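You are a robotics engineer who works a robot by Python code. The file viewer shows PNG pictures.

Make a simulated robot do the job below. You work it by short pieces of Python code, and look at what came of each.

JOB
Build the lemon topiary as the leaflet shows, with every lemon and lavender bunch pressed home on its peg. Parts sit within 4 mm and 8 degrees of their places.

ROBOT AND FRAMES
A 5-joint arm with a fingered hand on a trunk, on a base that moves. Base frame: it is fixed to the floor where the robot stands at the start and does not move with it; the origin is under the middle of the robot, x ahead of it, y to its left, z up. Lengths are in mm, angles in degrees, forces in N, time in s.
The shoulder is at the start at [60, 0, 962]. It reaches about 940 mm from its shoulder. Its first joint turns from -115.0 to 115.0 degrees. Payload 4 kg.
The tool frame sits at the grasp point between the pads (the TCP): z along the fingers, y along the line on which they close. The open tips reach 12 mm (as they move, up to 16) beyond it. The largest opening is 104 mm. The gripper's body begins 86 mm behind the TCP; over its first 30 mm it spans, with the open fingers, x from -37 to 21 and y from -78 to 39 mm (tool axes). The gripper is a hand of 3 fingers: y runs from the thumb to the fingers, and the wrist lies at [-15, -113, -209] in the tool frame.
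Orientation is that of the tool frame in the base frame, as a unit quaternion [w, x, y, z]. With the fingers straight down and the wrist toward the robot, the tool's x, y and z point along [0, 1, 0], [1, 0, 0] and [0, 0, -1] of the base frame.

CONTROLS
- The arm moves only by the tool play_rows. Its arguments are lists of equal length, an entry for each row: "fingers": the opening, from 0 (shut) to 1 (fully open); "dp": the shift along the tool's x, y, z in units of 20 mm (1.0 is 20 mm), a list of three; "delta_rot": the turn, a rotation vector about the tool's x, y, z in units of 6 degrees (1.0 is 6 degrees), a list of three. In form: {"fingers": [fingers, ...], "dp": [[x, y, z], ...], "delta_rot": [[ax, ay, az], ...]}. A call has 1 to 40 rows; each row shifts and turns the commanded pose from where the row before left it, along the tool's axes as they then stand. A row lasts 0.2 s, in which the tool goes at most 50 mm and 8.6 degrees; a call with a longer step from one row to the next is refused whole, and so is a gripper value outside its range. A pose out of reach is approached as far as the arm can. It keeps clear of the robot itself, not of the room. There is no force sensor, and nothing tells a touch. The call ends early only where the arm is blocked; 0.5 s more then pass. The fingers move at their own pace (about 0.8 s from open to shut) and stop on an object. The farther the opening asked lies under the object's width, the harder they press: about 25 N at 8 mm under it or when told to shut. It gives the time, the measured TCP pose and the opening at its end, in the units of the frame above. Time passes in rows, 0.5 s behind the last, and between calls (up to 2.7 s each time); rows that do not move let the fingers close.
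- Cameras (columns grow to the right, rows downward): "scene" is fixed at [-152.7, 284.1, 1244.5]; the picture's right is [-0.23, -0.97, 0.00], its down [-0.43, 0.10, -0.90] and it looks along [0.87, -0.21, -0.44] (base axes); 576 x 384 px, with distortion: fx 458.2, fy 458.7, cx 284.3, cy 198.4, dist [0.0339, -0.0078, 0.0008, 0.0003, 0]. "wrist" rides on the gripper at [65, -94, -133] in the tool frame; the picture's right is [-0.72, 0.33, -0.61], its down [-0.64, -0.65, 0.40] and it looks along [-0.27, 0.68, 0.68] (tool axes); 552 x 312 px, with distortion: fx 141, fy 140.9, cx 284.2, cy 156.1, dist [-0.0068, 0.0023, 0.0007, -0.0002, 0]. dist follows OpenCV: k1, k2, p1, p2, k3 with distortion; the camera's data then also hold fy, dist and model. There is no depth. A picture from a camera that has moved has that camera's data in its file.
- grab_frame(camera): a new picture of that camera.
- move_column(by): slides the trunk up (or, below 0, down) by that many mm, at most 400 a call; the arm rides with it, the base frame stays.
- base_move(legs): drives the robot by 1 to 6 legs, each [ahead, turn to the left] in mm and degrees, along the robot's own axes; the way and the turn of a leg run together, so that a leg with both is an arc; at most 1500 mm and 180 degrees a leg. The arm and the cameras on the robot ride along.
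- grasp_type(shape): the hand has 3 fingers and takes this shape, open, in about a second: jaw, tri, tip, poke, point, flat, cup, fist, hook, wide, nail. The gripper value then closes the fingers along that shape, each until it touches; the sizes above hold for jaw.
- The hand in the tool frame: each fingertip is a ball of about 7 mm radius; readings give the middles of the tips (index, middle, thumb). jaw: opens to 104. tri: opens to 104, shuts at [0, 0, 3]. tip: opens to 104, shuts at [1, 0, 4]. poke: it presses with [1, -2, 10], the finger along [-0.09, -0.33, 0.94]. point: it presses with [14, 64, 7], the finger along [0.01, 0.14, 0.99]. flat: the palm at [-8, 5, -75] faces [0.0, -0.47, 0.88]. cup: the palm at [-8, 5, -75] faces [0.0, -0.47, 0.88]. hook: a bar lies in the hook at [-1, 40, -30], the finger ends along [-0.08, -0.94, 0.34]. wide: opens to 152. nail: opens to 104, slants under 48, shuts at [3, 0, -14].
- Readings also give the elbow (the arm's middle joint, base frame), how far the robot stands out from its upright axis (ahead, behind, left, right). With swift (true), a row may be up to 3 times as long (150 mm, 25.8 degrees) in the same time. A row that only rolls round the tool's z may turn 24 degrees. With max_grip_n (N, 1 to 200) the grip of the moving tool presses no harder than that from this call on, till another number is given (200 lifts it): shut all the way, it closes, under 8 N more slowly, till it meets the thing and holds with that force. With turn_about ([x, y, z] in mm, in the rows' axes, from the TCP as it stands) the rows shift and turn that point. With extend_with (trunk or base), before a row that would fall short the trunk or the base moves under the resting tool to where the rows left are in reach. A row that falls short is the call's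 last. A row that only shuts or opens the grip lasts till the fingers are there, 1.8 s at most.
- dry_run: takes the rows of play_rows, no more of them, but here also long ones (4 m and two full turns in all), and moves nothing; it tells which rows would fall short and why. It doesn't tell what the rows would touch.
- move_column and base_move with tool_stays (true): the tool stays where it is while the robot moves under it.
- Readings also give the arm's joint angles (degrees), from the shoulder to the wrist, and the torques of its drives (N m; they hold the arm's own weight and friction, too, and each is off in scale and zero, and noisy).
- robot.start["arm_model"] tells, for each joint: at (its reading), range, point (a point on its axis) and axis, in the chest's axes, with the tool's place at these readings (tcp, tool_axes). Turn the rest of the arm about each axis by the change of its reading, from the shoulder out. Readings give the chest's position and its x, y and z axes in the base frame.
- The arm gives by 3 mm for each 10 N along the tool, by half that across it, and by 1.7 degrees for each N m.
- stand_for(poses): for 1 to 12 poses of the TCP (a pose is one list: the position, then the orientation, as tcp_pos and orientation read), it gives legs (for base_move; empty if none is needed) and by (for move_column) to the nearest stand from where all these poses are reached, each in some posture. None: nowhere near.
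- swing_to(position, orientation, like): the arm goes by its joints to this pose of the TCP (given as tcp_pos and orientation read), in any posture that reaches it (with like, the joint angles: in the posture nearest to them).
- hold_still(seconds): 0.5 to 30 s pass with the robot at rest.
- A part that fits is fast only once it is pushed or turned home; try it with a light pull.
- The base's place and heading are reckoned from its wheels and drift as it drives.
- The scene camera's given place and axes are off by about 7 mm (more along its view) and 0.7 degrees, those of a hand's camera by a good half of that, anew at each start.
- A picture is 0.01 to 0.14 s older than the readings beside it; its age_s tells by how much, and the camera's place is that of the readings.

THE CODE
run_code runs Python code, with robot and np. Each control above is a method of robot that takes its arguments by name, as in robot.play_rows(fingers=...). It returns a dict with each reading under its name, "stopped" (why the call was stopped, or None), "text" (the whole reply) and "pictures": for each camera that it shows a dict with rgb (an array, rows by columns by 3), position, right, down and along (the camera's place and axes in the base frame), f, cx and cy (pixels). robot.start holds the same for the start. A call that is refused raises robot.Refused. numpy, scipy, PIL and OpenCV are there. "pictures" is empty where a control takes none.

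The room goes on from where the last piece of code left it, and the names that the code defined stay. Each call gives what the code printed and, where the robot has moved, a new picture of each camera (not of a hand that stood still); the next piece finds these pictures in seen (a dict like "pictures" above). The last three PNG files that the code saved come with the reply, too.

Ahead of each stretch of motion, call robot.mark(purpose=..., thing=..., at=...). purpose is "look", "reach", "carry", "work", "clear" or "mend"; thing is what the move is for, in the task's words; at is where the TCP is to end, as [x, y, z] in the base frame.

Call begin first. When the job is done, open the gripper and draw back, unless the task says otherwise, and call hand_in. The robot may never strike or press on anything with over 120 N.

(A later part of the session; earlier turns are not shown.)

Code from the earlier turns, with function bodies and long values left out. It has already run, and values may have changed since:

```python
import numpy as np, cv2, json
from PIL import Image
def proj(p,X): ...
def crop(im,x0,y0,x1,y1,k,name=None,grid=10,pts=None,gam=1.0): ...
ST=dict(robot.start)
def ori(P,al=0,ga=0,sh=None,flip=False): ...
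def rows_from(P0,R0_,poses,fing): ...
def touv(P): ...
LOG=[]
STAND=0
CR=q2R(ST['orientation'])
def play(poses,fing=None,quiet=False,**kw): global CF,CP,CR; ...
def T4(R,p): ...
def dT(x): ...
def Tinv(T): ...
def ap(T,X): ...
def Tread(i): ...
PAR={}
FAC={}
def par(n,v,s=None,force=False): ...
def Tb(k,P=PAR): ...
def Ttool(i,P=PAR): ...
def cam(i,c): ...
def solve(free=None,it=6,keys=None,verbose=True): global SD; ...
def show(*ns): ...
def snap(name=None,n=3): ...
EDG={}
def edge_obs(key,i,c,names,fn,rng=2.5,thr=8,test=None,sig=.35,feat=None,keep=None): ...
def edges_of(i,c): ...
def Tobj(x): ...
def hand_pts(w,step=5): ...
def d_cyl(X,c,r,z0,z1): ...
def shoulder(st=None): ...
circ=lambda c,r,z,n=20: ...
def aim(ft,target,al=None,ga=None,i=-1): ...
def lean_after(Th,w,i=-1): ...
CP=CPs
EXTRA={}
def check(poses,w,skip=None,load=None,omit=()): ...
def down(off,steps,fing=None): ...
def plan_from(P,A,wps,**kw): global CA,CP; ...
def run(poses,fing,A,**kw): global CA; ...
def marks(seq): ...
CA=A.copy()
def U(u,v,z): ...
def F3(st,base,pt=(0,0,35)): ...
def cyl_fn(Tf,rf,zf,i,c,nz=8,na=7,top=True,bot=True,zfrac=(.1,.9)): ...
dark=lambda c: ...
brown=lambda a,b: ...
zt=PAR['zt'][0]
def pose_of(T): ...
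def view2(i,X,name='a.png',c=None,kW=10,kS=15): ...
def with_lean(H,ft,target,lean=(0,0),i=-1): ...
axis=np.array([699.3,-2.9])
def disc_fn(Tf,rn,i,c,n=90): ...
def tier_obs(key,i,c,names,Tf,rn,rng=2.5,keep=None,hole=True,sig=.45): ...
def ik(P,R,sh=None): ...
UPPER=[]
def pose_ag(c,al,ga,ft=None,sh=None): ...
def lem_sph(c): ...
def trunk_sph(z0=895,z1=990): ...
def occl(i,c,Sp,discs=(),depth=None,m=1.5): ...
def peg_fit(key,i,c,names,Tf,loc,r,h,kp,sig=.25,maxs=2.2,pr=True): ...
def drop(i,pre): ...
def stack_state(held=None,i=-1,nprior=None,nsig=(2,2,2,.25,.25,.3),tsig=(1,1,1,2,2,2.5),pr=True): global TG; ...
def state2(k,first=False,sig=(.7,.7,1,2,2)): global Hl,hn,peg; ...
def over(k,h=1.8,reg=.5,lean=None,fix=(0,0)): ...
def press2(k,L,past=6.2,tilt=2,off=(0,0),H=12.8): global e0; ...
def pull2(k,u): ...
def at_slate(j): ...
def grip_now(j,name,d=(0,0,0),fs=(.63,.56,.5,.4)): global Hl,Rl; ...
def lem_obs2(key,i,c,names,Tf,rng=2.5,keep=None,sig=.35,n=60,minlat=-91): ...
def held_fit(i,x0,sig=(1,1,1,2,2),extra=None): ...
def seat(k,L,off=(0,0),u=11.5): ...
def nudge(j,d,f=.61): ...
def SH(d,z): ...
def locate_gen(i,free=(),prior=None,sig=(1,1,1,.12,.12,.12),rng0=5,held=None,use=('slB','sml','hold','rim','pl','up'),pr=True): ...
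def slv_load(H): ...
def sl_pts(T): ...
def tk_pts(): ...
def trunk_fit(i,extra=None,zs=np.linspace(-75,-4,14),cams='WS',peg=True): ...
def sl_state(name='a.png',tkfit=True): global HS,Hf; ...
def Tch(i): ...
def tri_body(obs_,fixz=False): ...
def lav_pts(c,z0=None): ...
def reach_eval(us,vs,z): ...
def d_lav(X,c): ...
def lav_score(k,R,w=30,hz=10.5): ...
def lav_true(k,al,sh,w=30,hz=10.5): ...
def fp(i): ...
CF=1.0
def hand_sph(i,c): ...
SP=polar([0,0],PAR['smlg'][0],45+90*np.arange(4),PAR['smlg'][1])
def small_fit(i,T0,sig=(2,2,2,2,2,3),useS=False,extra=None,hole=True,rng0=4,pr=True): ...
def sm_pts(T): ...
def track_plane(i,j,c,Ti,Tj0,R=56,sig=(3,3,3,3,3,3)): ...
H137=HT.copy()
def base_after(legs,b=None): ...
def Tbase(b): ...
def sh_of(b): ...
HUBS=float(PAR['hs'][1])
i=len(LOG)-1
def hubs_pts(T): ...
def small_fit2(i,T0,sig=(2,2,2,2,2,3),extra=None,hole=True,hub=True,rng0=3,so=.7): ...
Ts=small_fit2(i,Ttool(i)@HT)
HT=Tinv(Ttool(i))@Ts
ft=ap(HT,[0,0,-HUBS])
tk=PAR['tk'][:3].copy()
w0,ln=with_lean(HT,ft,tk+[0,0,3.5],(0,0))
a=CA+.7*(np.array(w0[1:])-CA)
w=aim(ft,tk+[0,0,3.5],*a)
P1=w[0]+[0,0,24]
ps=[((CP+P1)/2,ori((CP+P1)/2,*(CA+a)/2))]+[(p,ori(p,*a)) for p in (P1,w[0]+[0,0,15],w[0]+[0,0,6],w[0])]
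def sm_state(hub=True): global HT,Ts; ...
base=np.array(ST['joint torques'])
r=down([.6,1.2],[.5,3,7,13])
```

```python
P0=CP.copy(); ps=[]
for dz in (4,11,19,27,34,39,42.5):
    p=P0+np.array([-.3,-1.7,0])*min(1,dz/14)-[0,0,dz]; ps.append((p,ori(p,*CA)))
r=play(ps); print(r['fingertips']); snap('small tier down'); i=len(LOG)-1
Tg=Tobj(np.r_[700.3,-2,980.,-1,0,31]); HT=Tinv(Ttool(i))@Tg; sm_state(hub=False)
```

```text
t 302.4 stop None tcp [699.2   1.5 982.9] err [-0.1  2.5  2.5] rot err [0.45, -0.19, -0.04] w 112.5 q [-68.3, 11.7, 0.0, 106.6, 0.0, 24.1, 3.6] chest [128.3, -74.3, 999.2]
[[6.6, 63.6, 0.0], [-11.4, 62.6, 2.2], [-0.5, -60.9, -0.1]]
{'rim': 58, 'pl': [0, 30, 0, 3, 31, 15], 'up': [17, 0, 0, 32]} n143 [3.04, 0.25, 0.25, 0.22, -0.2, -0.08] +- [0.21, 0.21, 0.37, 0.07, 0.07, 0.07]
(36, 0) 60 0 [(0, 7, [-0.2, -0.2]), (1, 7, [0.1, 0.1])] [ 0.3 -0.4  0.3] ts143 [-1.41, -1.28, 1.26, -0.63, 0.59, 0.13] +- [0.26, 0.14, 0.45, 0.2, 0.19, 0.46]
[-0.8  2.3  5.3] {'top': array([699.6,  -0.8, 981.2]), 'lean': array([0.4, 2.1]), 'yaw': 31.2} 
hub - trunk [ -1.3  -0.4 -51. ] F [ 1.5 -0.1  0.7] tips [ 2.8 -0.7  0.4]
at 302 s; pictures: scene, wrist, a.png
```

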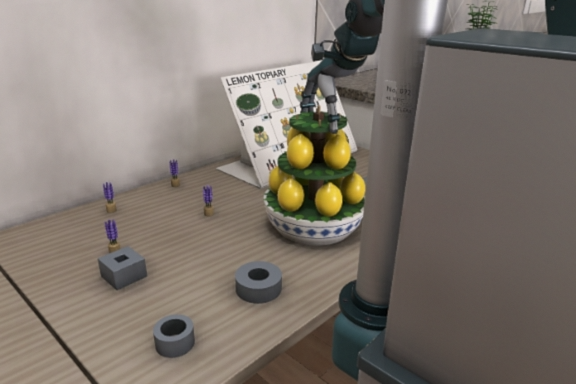

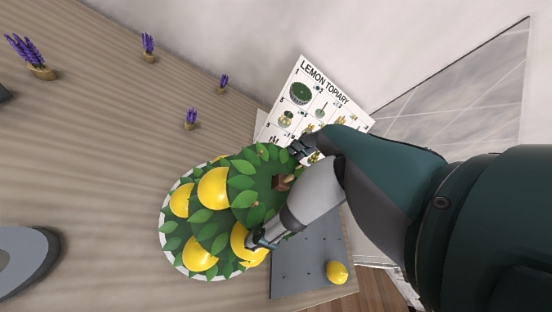

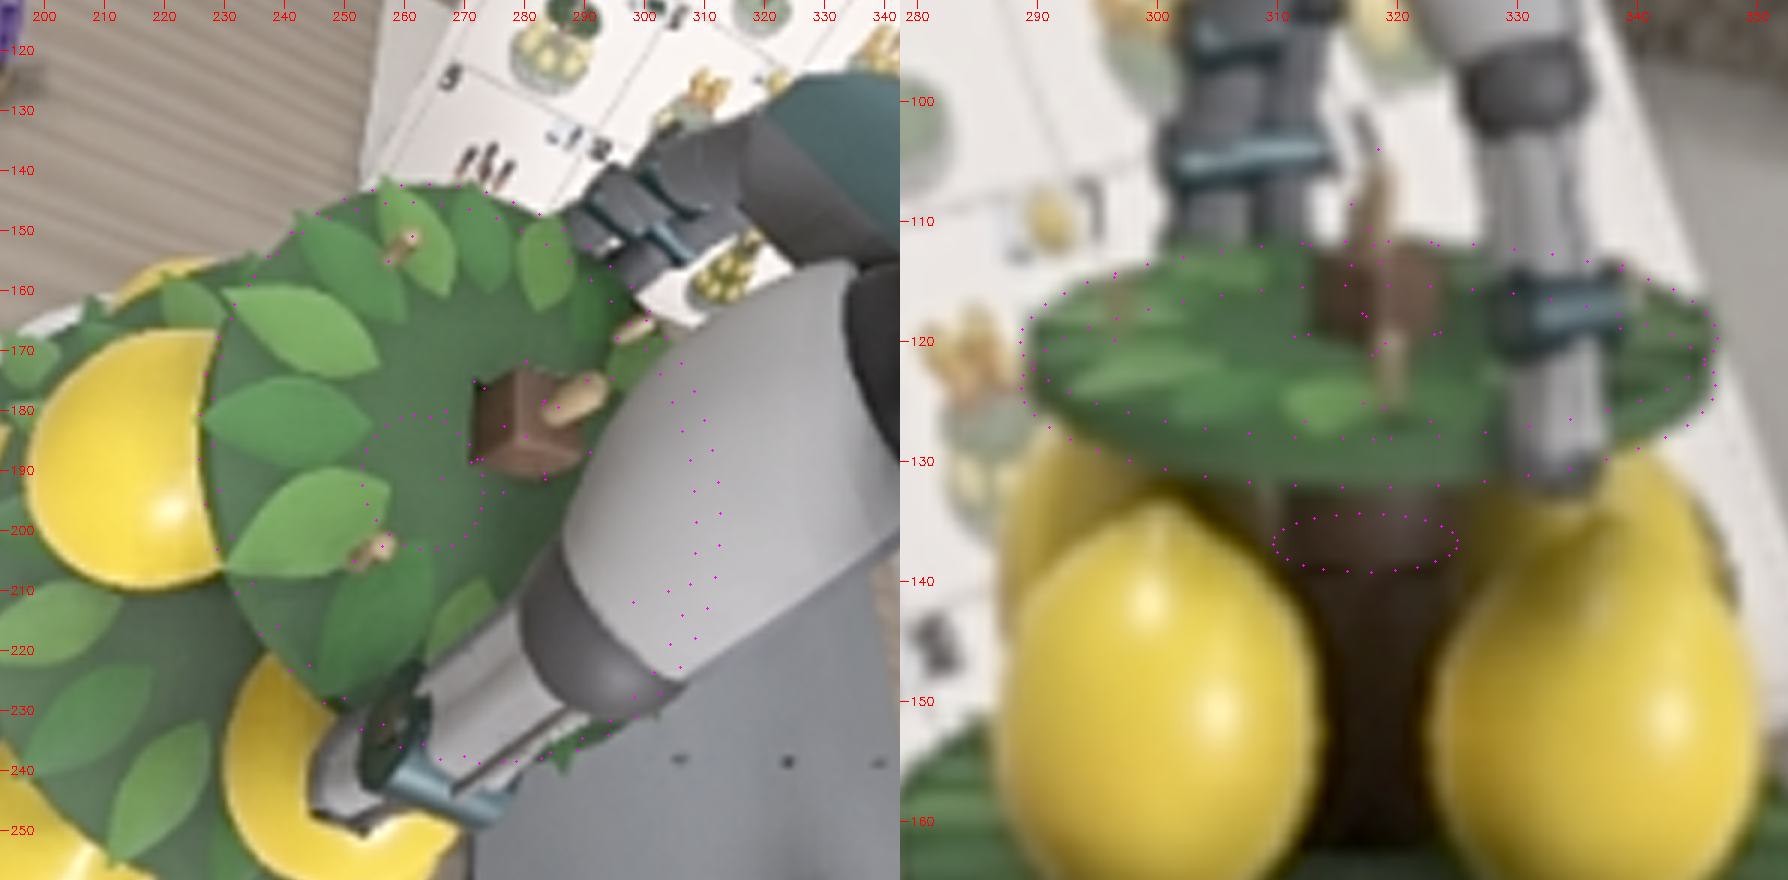

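```python
Tlav=lambda n:(lambda P:T4(np.eye(3),[P['lav'+n][0],P['lav'+n][1],zt]))
p=LOG[65]['W']; q=proj(cam(65,'W'),np.r_[PAR['lavC'][:2],zt+10])[0].astype(int)
ims=[]
for k,n in((65,'C'),(127,'C'),(143,'C'),(143,'A')):
    p=cam(k,'W'); c=PAR['lav'+n]; q=proj(p,np.r_[c[:2],zt+12])[0].astype(int)
    pts=proj(p,np.vstack([circ(c,11,zt,20),circ(c,11,zt+16,20)])); ims.append(crop(p,q[0]-20,q[1]-20,q[0]+20,q[1]+20,12,pts=pts,gam=.9))
Image.fromarray(np.hstack(ims)).save('a.png')
sh=shoulder(); print(touv(ap(Tb(STAND),sh)[:2]),sh)
for al in range(-24,19,6): print(al,[lav_true(k,al,sh,hz=11) for k in range(4)])
for uv in [(183,215),(176,221),(168,218),(186,210),(195,225),(172,230)]: print(uv,LOG[65]['W']['rgb'][uv[1],uv[0]])
```

```text
[  67.6 -189. ] [ 161.1 -124.6  999.2]
-24 [([10, -4, 41], 10, 106), ([11, 41, 2], 1, 117), ([-5, -1, 2], 4, 113), ([10, 0, 0], 13, 102)]
-18 [([13, -2, 39], 11, 103), ([8, 38, -3], 2, 114), ([1, -5, 12], 5, 110), ([8, 11, 2], 14, 99)]
-12 [([16, 0, 35], 12, 101), ([5, 35, -5], 3, 112), ([7, -3, 23], 6, 108), ([6, 22, 4], 15, 97)]
-6 [([19, 2, 32], 13, 100), ([1, 31, 1], 4, 112), ([12, 2, 24], 7, 107), ([5, 26, 5], 16, 96)]
0 [([23, 2, 27], 13, 100), ([-3, 26, 3], 4, 112), ([16, 4, 26], 7, 107), ([3, 27, 6], 16, 96)]
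6 [([26, 3, 18], 12, 101), ([-8, 18, 8], 3, 113), ([20, 10, 27], 6, 108), ([0, 29, 6], 15, 97)]
12 [([27, 1, 10], 11, 103), ([-5, 8, 14], 2, 114), ([23, 17, 26], 5, 110), ([-2, 27, 4], 14, 99)]
18 [([25, -2, -1], 10, 106), ([-2, -2, 19], 1, 117), ([26, 22, 23], 4, 113), ([-2, 25, 1], 13, 102)]
(183, 215) [111  91  62]
(176, 221) [139 114  81]
(168, 218) [150 127  90]
(186, 210) [81 65 43]
(195, 225) [129 115 103]
(172, 230) [117 106  96]
at 302 s; pictures: a.png
```

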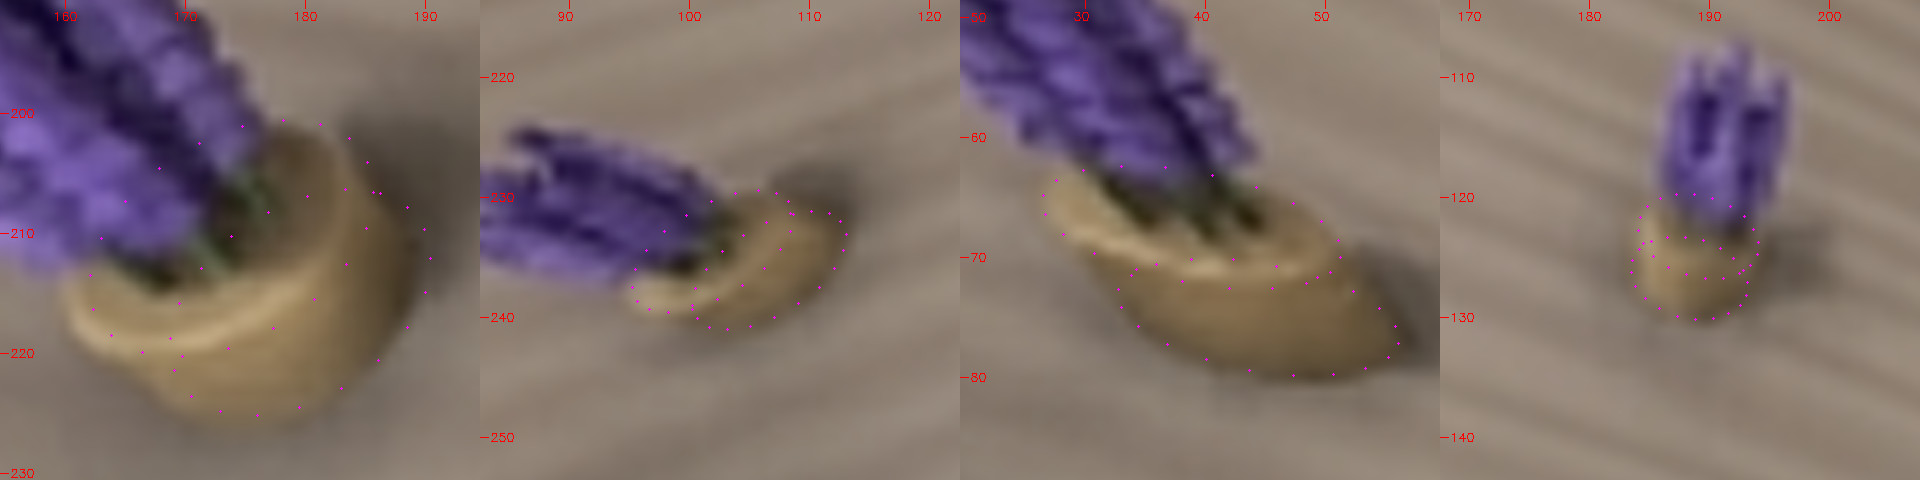

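```python
_hs=hand_sph
def hand_sph(i,c):
    st=LOG[i]['st']; F=np.array(st['fingertips']); w=(F[:2,1].mean()-F[2,1])-14
    if w>100: return _hs(i,c)
    H=hand_pts(w,4)
    if c=='W': H=H[(np.linalg.norm(H[:,:3]-[66,-98,-137],axis=1)>40)]
    return np.c_[ap(Ttool(i),H[:,:3]),H[:,3]]
WM=152.
EXTRA.pop('small'); EXTRA['top']=lambda X:d_cyl(X,axis,58,972,980); EXTRA['ped2']=lambda X:d_cyl(X,PAR['sml'],27,zt,zt+30)
for n in 'ABCD': EXTRA['lav'+n]=(lambda X,n=n:d_lav(X,np.r_[PAR['lav'+n][:2],zt]))
FTL=np.array([-2.3,.8,3.8]); HZ=10.5; NB=np.array([1.5,0,.3])
def lav_grasp(n,al,dz=0): return pose_ag(np.r_[PAR['lav'+n][:2],zt+HZ+dz],al,0,ft=FTL+NB)
al=5; G,Rg=lav_grasp('C',al,7); print(G,ik(G,Rg))
P=CP-[0,0,1.2]; R=ori(P,*CA); p1=[(P,R),(P,R)]
wps=[(P+[0,0,52],*CA),(U(660,-270,1040),3,0),(G+[0,0,120],al,0),(G+[0,0,60],al,0),(G,al,0)]
p2,A=plan_from(P,CA,wps,v=42); n2=len(p2); fs=[.87]*3+list(np.linspace(.75,46/WM,4))+[46/WM]*(n2-7)
print(n2,check(p2[3:],[min(104,f*WM) for f in fs[3:]])); t=robot.dry_run(**rows_from(CP,CR,p1+p2,[.87]*2+fs))['text']; print(t[:100])
if t.startswith('every'):
    r=marks([(dict(purpose='clear',thing='small tier',at=p2[2][0].tolist()),p1+p2[:3],[.8,.87]+fs[:3]),(dict(purpose='reach',thing='lavender bunch',at=(G-[0,0,7]).tolist()),p2[3:],fs[3:])]); CA[:]=A; print(r['fingertips'])
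    snap('around lavender C'); i=len(LOG)-1; DISCS=lambda i:[]
    c=np.r_[PAR['lavC'][:2],zt]; par('n%d'%i,np.r_[NB,0,0,0],[1.5,1.5,1.5,.15,.15,.15],force=True)
    view2(i,np.vstack([circ(c,11,zt,20),circ(c,11,zt+18,20),circ(c,10,zt+68,12)]),c=c+[0,0,30],kW=9,kS=12)
```

```text
[683.  421.4 759.4] {'q1': 102, 'q2': 62, 'q4': 60, 'q6': 21, 'r': 638, 'd': 639}
17 {'table': 9, 'lavC': 9, 'hold': 13, 'top': 57}
every row is in reach
fingertips at the last pose, as now bent (base frame): [[733.0, 467.0, 761.0],
t 307.7 stop None tcp [689.  420.2 760.7] err [ 6.  -1.2  1.3] rot err [0.18, -0.11, -0.33] w 45.7 q [-101.3, 63.1, 0.0, 58.2, 0.0, 21.2, 8.4] chest [128.3, -74.2, 999.2]
[[6.4, 30.9, 3.9], [-11.3, 29.9, 3.9], [0.0, -30.8, 2.9]]
at 308 s; pictures: scene, wrist, a.png
```

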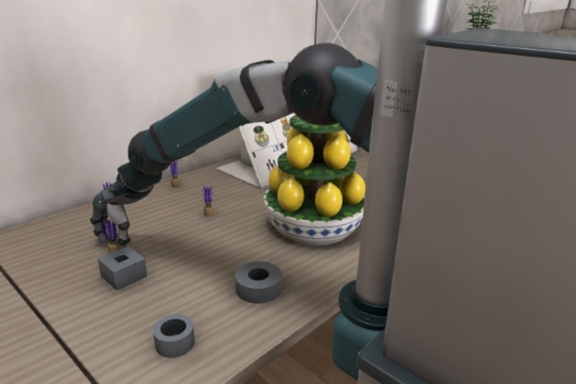

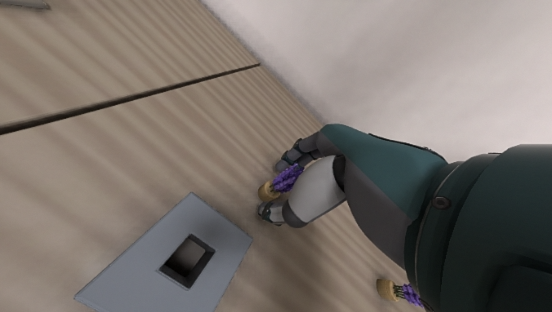

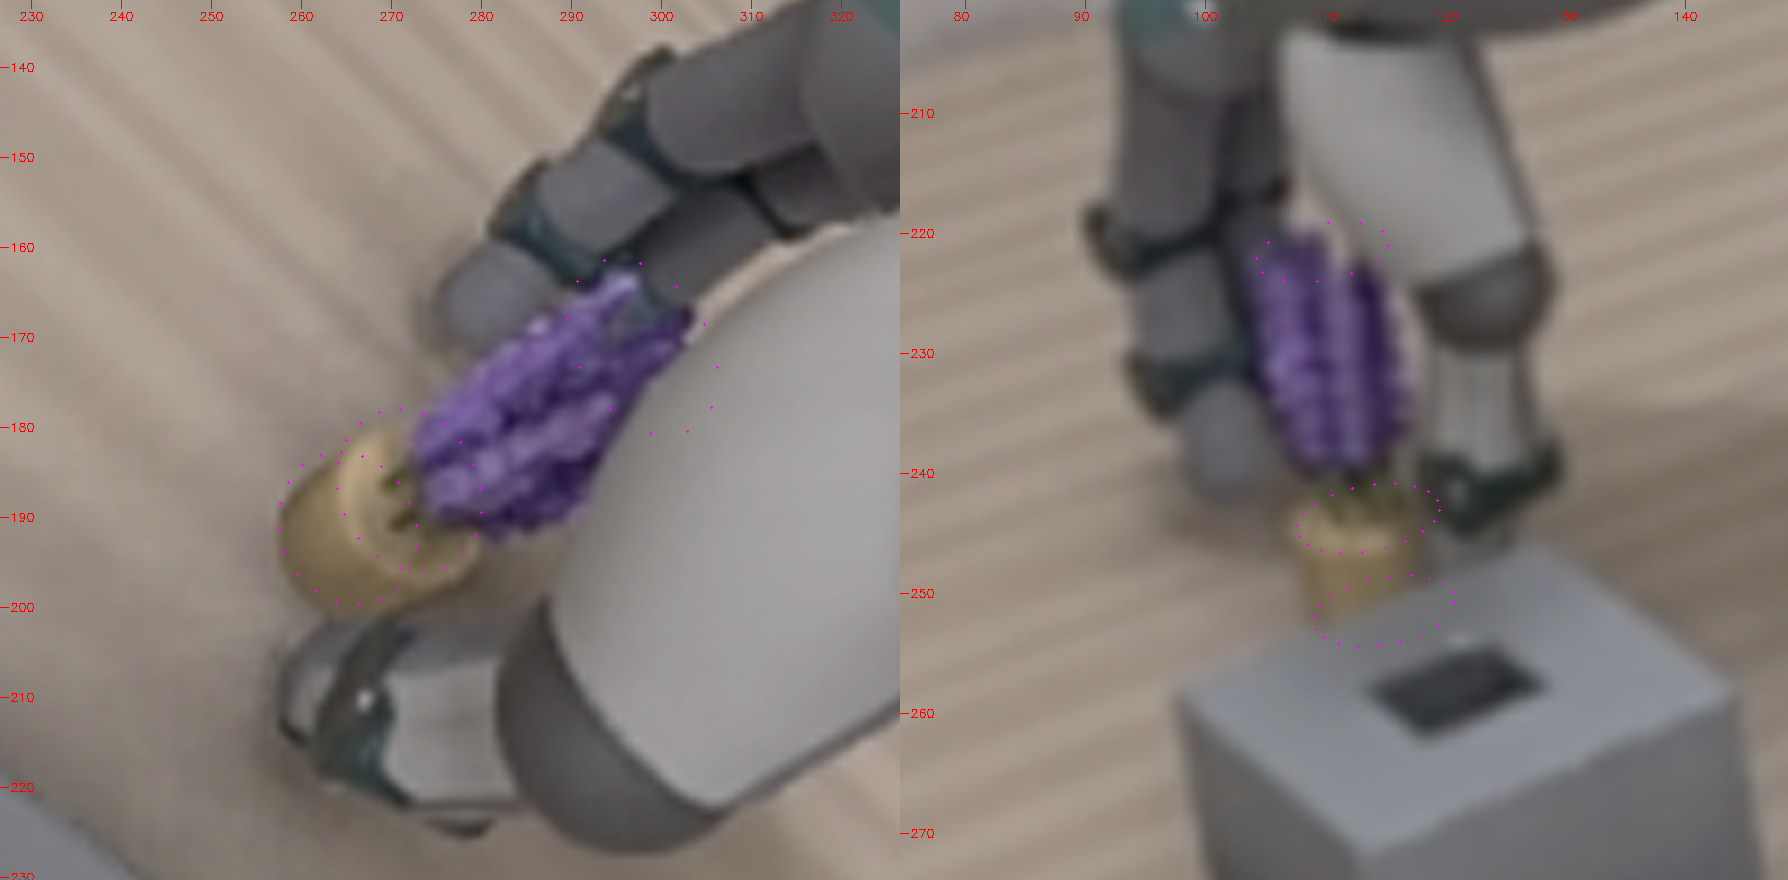

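```python
tanf=lambda c:600*(c[...,0]-c[...,2])/(c.sum(-1)+30)
purf=lambda c:600*(c[...,2]-c[...,1])/(c.sum(-1)+30)
tantest=lambda a,b:tanf(a)>68 and a[0]>a[1]>a[2] and (tanf(b)<tanf(a)-25)
purtest=lambda a,b:purf(a)>45 and purf(b)<.45*purf(a)
par('lvg',[11,17.5,11.7,10.5],[.5,1,.5,1])
def lav_obs(key,i,c,names,Tf,rng=2,keep=None,flowers=True,sigb=.3):
    i=i%len(LOG); cp=cam(i,c)['position']; T=Tf(PAR); fl=np.array([np.r_[ap(T,[0,0,z]),r] for z,r in((22,6),(30,9),(38,11),(46,11),(54,11),(62,10))]); kf=occl(i,c,fl,m=.7)
    k2=lambda u,X:kf(u,X)&(keep(u,X) if keep else True)
    a=edge_obs(key+'b',i,c,names+['lvg'],cyl_fn(Tf,lambda P:P['lvg'][0],lambda P:(0,P['lvg'][1]),i,c,nz=5,na=15,top=False,zfrac=(.08,.6)),rng=rng,thr=4,test=tantest,feat=tanf,sig=sigb,keep=k2)
    b=edge_obs(key+'r',i,c,names+['lvg'],cyl_fn(Tf,lambda P:P['lvg'][2],lambda P:(P['lvg'][1]-2,P['lvg'][1]),i,c,nz=2,na=9,bot=False),rng=rng,thr=4,test=tantest,feat=tanf,sig=sigb*1.3,keep=k2)
    f=edge_obs(key+'f',i,c,names+['lvg'],cyl_fn(Tf,lambda P:P['lvg'][3],lambda P:(33,58),i,c,nz=8,top=False,bot=False,zfrac=(0,1)),rng=rng+.5,thr=6,test=purtest,feat=purf,sig=1.2,keep=keep) if flowers else 0
    return a,b,f
def lav_pts(T): return ap(T,np.vstack([circ([0,0],PAR['lvg'][0],0,20),circ([0,0],PAR['lvg'][2],PAR['lvg'][1],20),circ([0,0],9,66,10),[[0,0,0]]]))
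def at_lav(n,use=('hold',),geo=False,rng0=4):
    """hand pose from the background and the standing bunches, then the bunch in the tool"""
    i=len(LOG)-1; nn='n%d'%i; par(nn,PAR['n%d'%(i-1)].copy() if at_lav.same else np.r_[NB,0,0,0],[1.5,1.5,1.,.15,.15,.15],force=True)
    if use: locate_gen(i,prior=PAR[nn].copy(),sig=(1.5,1.5,1,.15,.15,.15),use=use)
    par('lv',np.r_[PAR['lav'+n][:2]],[3,3],force=True); Tf=lambda P:T4(np.eye(3),[P['lv'][0],P['lv'][1],zt])
    for it in range(4):
        o=[lav_obs('lv',i,c,['lv'],Tf,rng=(rng0 if c=='W' else 2) if it==0 else 1.6,keep=occl(i,c,hand_sph(i,c),m=0),sigb=.3 if c=='W' else .6) for c in 'W']
        solve(['lv']+(['lvg'] if geo else []),verbose=False)
    e=edges_of(i,'W'); rms=[round(float(np.sqrt((v[1](PAR)**2).mean())*v[2]),2) for k,v in FAC.items() if k[0][:2]=='lv' and k[1]==i]; drop(i,'lv')
    T=Tf(PAR); H=Tinv(Ttool(i))@T; x=ap(H,[0,0,HZ]); print(o,rms,'moved',PAR['lv']-PAR['lav'+n][:2],PAR['lvg'],'in tool',x)
    p=cam(i,'W'); q=proj(p,ap(T,[0,0,25]))[0].astype(int); p2=cam(i,'S'); q2=proj(p2,ap(T,[0,0,30]))[0].astype(int)
    Image.fromarray(np.hstack([crop(p,q[0]-32,q[1]-32,q[0]+32,q[1]+32,14,pts=np.vstack([e,proj(p,lav_pts(T))]),gam=.8),crop(p2,q2[0]-28,q2[1]-28,q2[0]+28,q2[1]+28,16,pts=proj(p2,lav_pts(T)),gam=.8)])).save('a.png'); return x,H
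at_lav.same=False
x,HL=at_lav('C',geo=True)
```

```text
{'hold': (25, 20)} n144 [2.21, 1.76, 3.7, -0.05, -0.06, -0.13] +- [0.19, 0.1, 0.3, 0.14, 0.15, 0.11]
[(18, 4, 11)] [0.2, 0.07, 1.01] moved [-1.3 -0.6] [11.4 17.5 12.1 10. ] in tool [ 0.9 -6.9  9.2]
at 308 s; pictures: a.png
```

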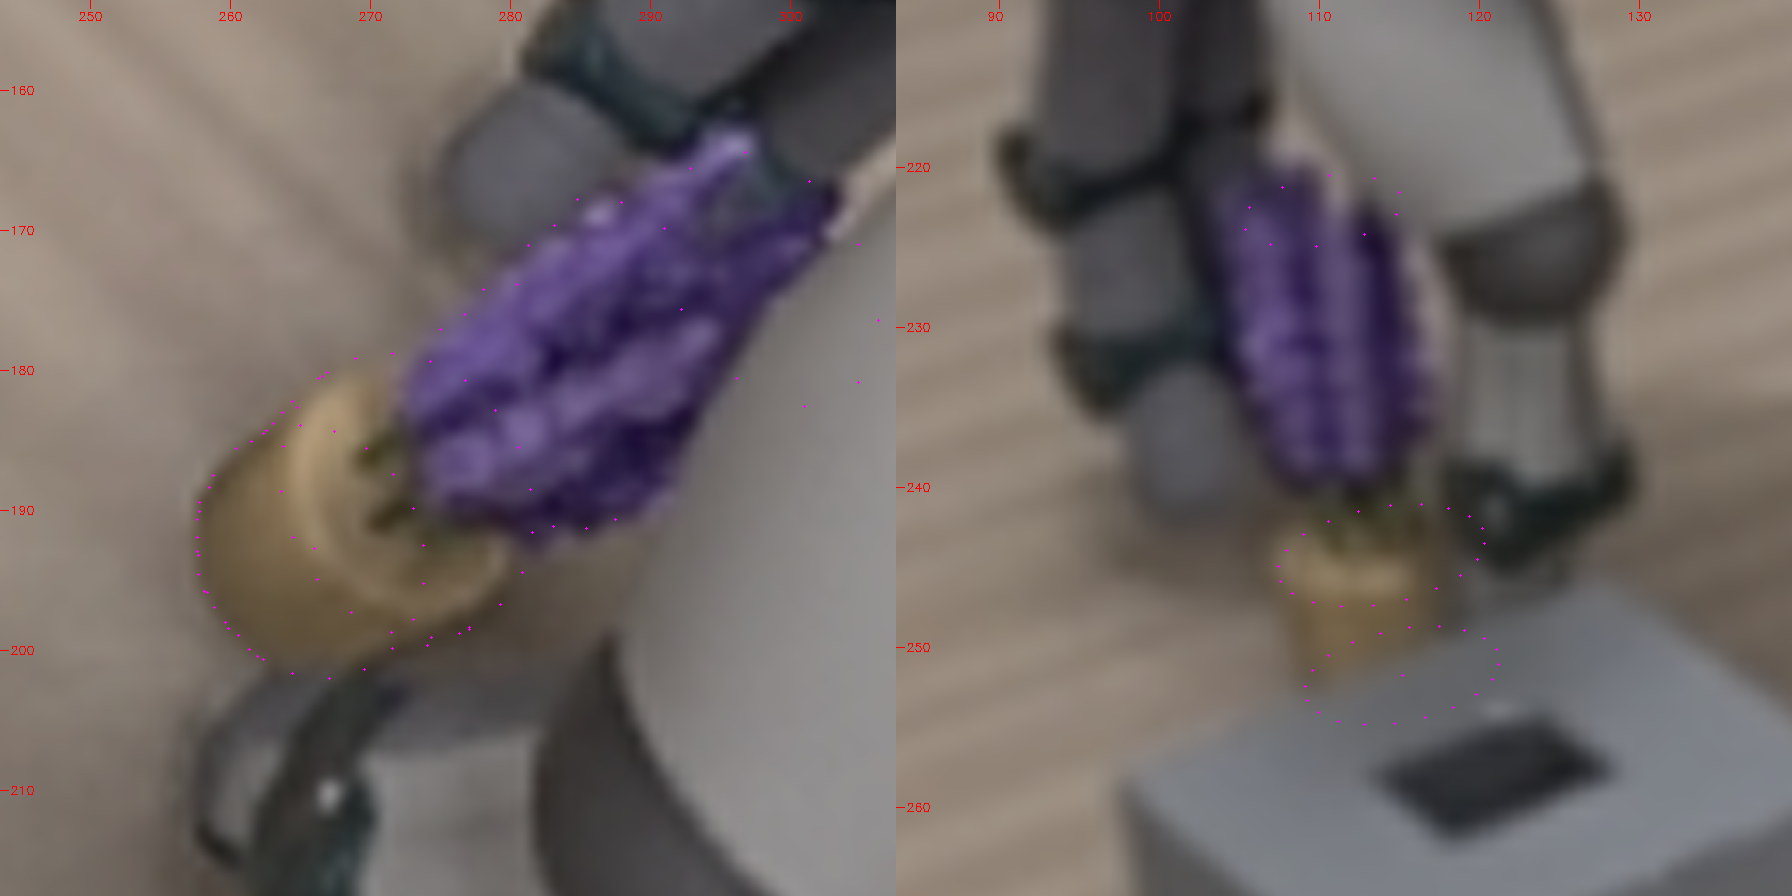

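```python
i=len(LOG)-1; p=cam(i,'S'); o=[]
def ball(p,c,r):
    d=c-p['position']; d/=np.linalg.norm(d); a=np.cross(d,[0,0,1]); a/=np.linalg.norm(a); b=np.cross(d,a); t=np.linspace(0,2*np.pi,20,endpoint=False); return proj(p,c+r*(np.outer(np.cos(t),a)+np.outer(np.sin(t),b)))
F=np.array(ST['fingertips'])
for nn in (PAR['n%d'%i].copy(),np.r_[NB,0,0,0]):
    T=Tb(STAND)@Tread(i)@dT(nn); X=ap(T,F); print(X[:,2]-zt); o.append(crop(p,85,210,135,260,18,pts=np.vstack([ball(p,x,7) for x in X]),gam=.7))
Image.fromarray(np.hstack(o)).save('a.png')
print(PAR['hold'],[(k,PAR['n%d'%k][:3].round(1).tolist()) for k in (63,64,65,123,133,134,135,136)])
crop(LOG[i]['W'],60,180,280,312,6,'b.png',pts=np.vstack([EDG[k] for k in EDG if k[1]==i and k[0][:4]=='hold']),gam=.8)
```

```text
[16.4 14.9 16.6]
[19.7 18.1 20. ]
[593.7 394.3  31.9 776.6  29.5  10. ] [(63, [0.4, 3.5, -0.1]), (64, [-0.9, 2.4, -0.3]), (65, [-0.7, 2.8, -0.2]), (123, [1.2, 0.0, 1.2]), (133, [0.8, 1.1, -0.3]), (134, [2.6, 0.1, 1.4]), (135, [2.1, -2.3, 1.9]), (136, [1.4, -2.0, 1.6])]
at 308 s; pictures: a.png, b.png
```

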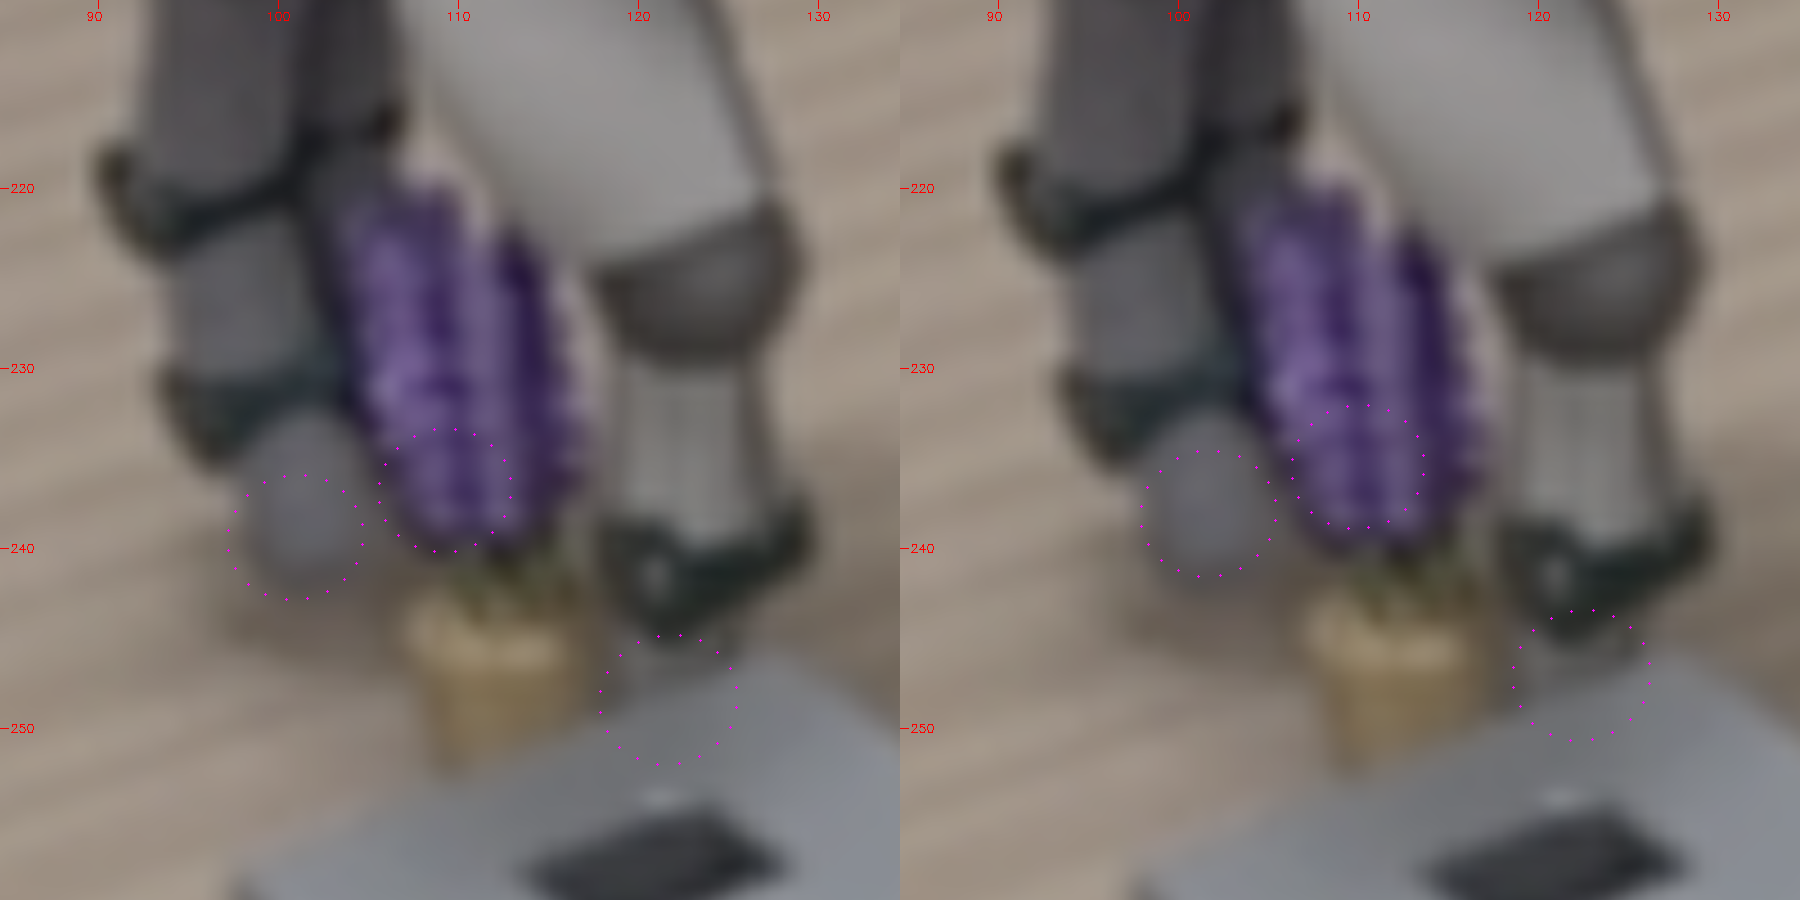

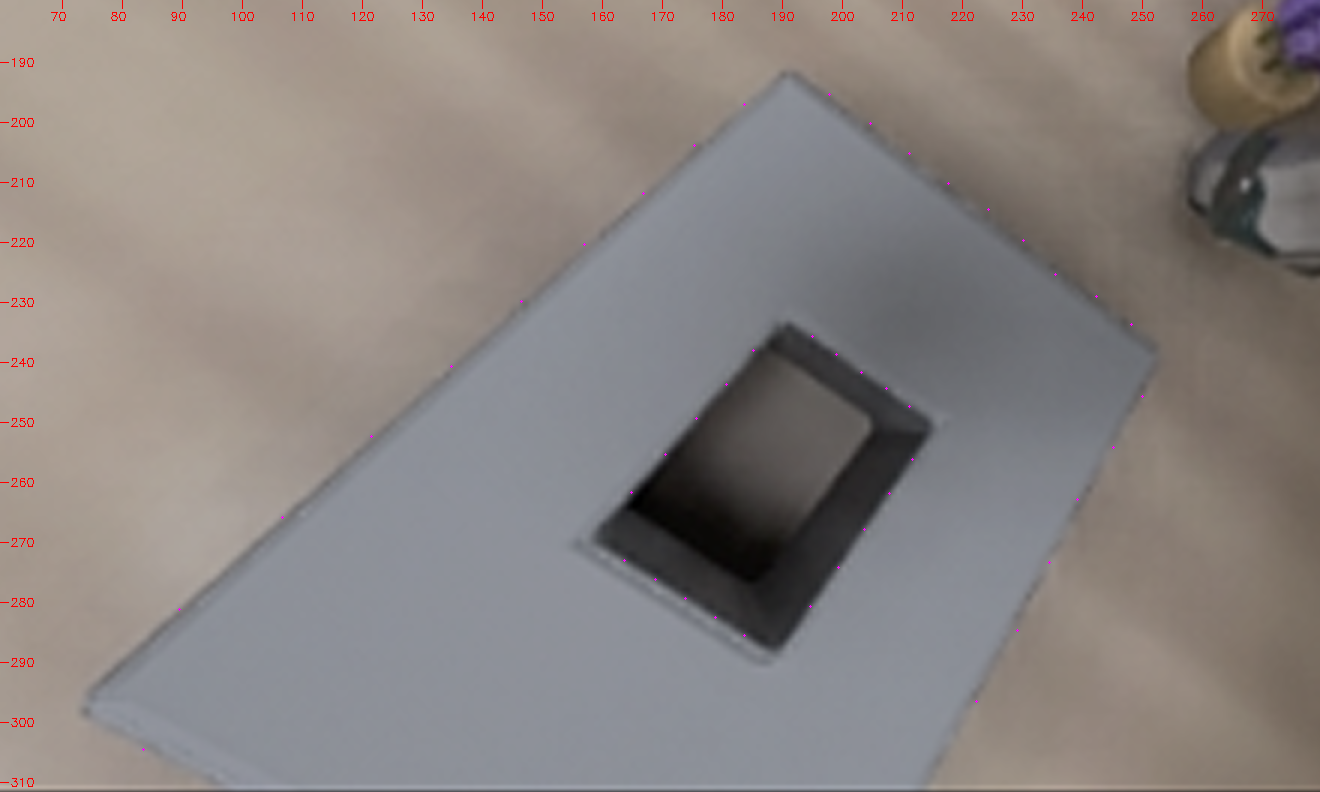

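```python
NB=np.array([2.,1.,1.5]); x,HL=at_lav('C',use=()); print(PAR['lv'],'shift in tool',x-FTL,'in base',CR@(x-FTL))
```

```text
[(18, 5, 11)] [0.21, 0.65, 0.83] moved [-0.6 -1.2] [11.4 17.5 12.1 10. ] in tool [ 0.2 -5.9 11.3]
[683.8 415.8] shift in tool [ 2.5 -6.7  7.5] in base [-7.2 -1.7 -7.3]
at 308 s; pictures: a.png
```

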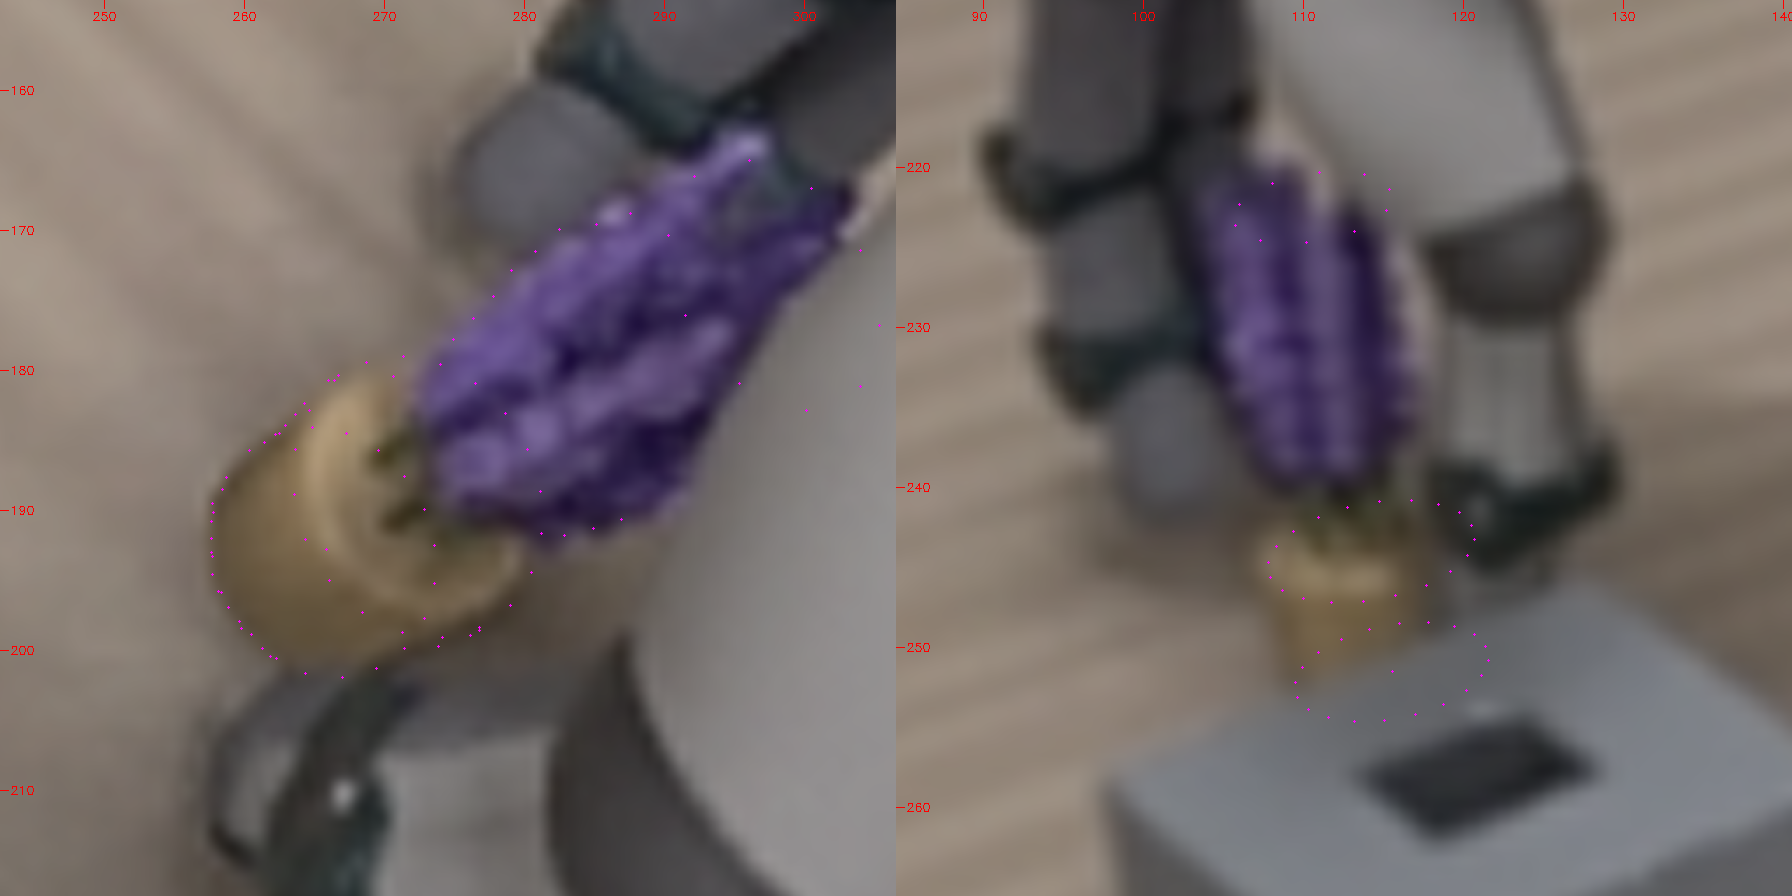

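```python
def lav_nudge(n,d,w=34):
    P=CP+np.array(d,float); Pm=CP+np.array(d)*[1,1,.5]; run([(Pm,ori(Pm,*CA)),(P,ori(P,*CA))],[CF,w/WM],CA); snap('lavender centred'); at_lav.same=True
    x,H=at_lav(n,use=()); at_lav.same=False; print('shift in tool',x-FTL,'in base',CR@(x-FTL)); return x,H
x,HL=lav_nudge('C',(-4.5,-1.3,-6.2),36)
```

```text
t 308.6 stop None tcp [682.  419.9 755.8] err [ 3.5 -0.2  2.6] rot err [0.34, -0.06, -0.35] w 35.6 q [-101.7, 62.7, 0.0, 60.2, 0.0, 19.6, 8.7] chest [128.3, -74.2, 999.2]
[(14, 3, 6)] [0.29, 0.35, 1.1] moved [ 0.  -0.9] [11.4 17.5 12.1 10. ] in tool [-3.5  0.1  5.4]
shift in tool [-1.2 -0.7  1.6] in base [ 0.1 -1.2 -1.7]
at 309 s; pictures: scene, wrist, a.png
```

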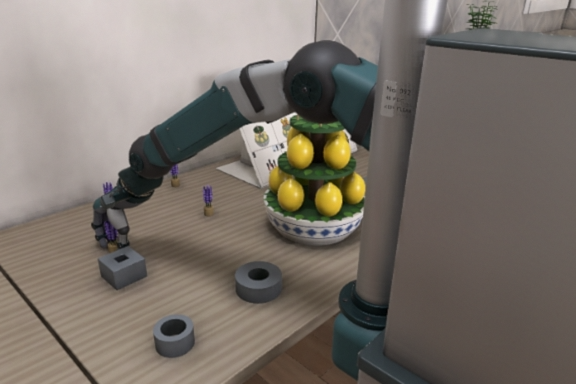

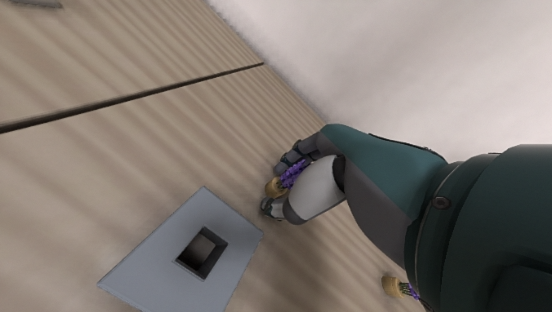

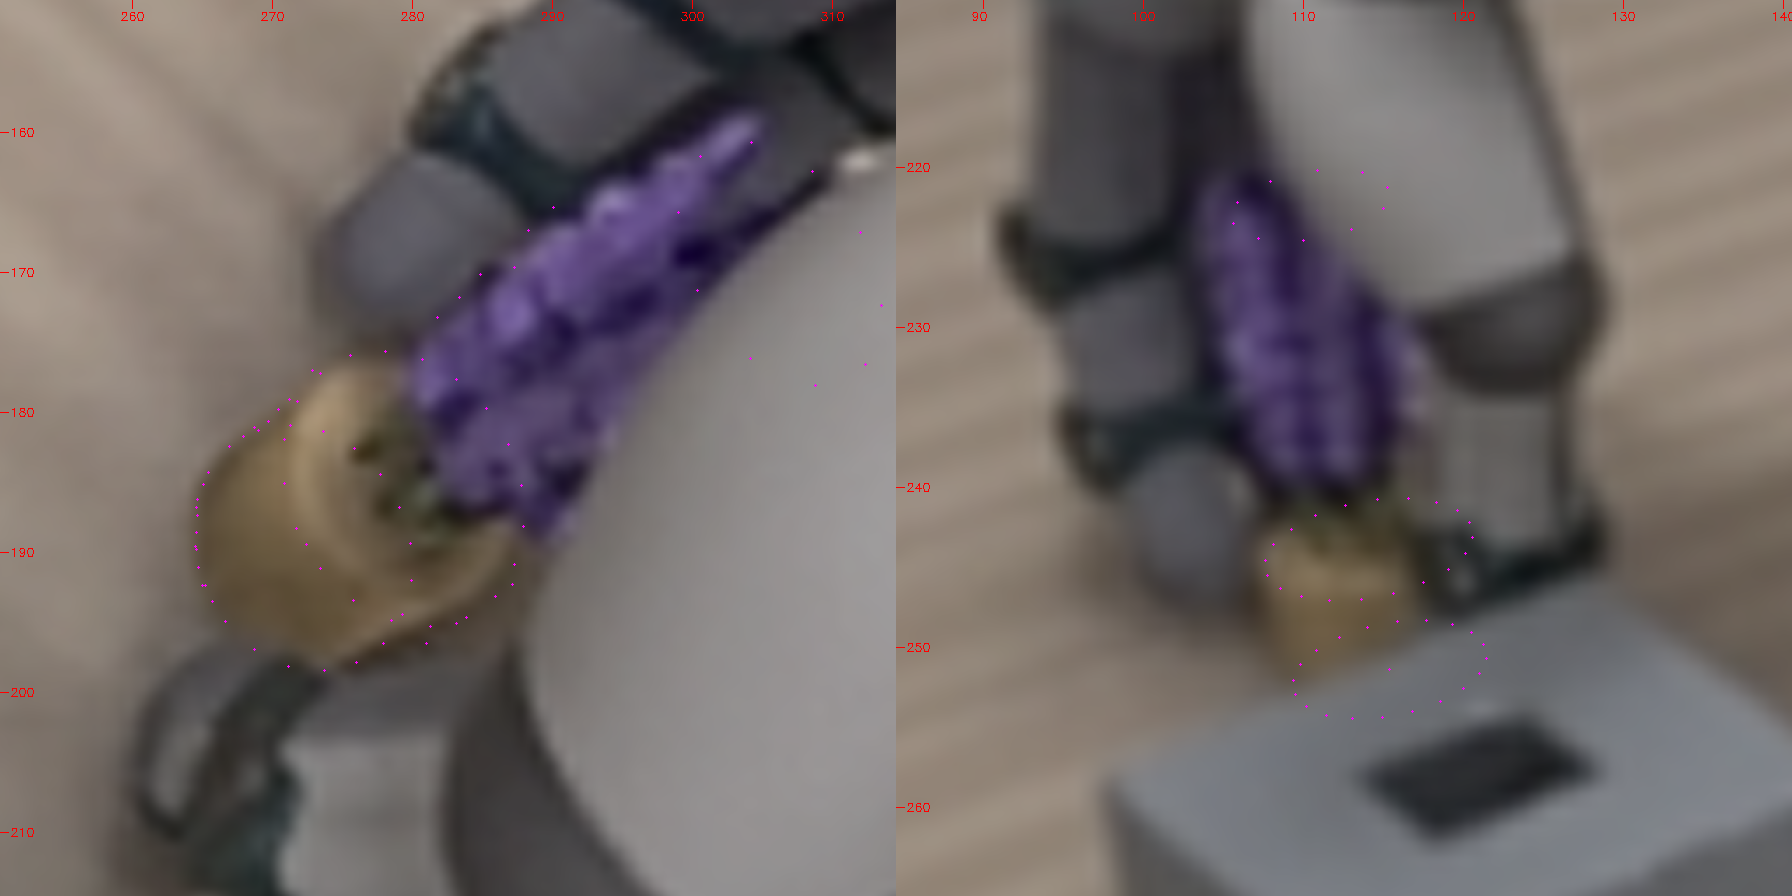

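```python
def lav_close(n,d):
    P=CP+np.array(d,float); r=run([(P,ori(P,*CA))]*4,[32/WM,27/WM,21/WM,13/WM],CA); print(r['fingertips']); snap('lavender gripped'); at_lav.same=True
    x,H=at_lav(n,use=()); at_lav.same=False; return x,H
x,HL=lav_close('C',(.6,-1.1,-1.7))
```

```text
t 310.3 stop None tcp [682.8 420.2 753. ] err [3.7 1.2 1.5] rot err [0.23, -0.01, -0.25] w 19.2 q [-101.6, 62.8, 0.0, 60.3, 0.0, 19.4, 8.6] chest [128.4, -74.2, 999.2]
[[4.7, 13.6, 3.0], [-11.1, 16.9, 3.0], [0.2, -10.7, 1.0]]
[(5, 0, 5)] [0.1, 0.79] moved [ 5.6 -0.7] [11.4 17.5 12.1 10. ] in tool [-5.9  4.6  2.9]
at 310 s; pictures: scene, wrist, a.png
```

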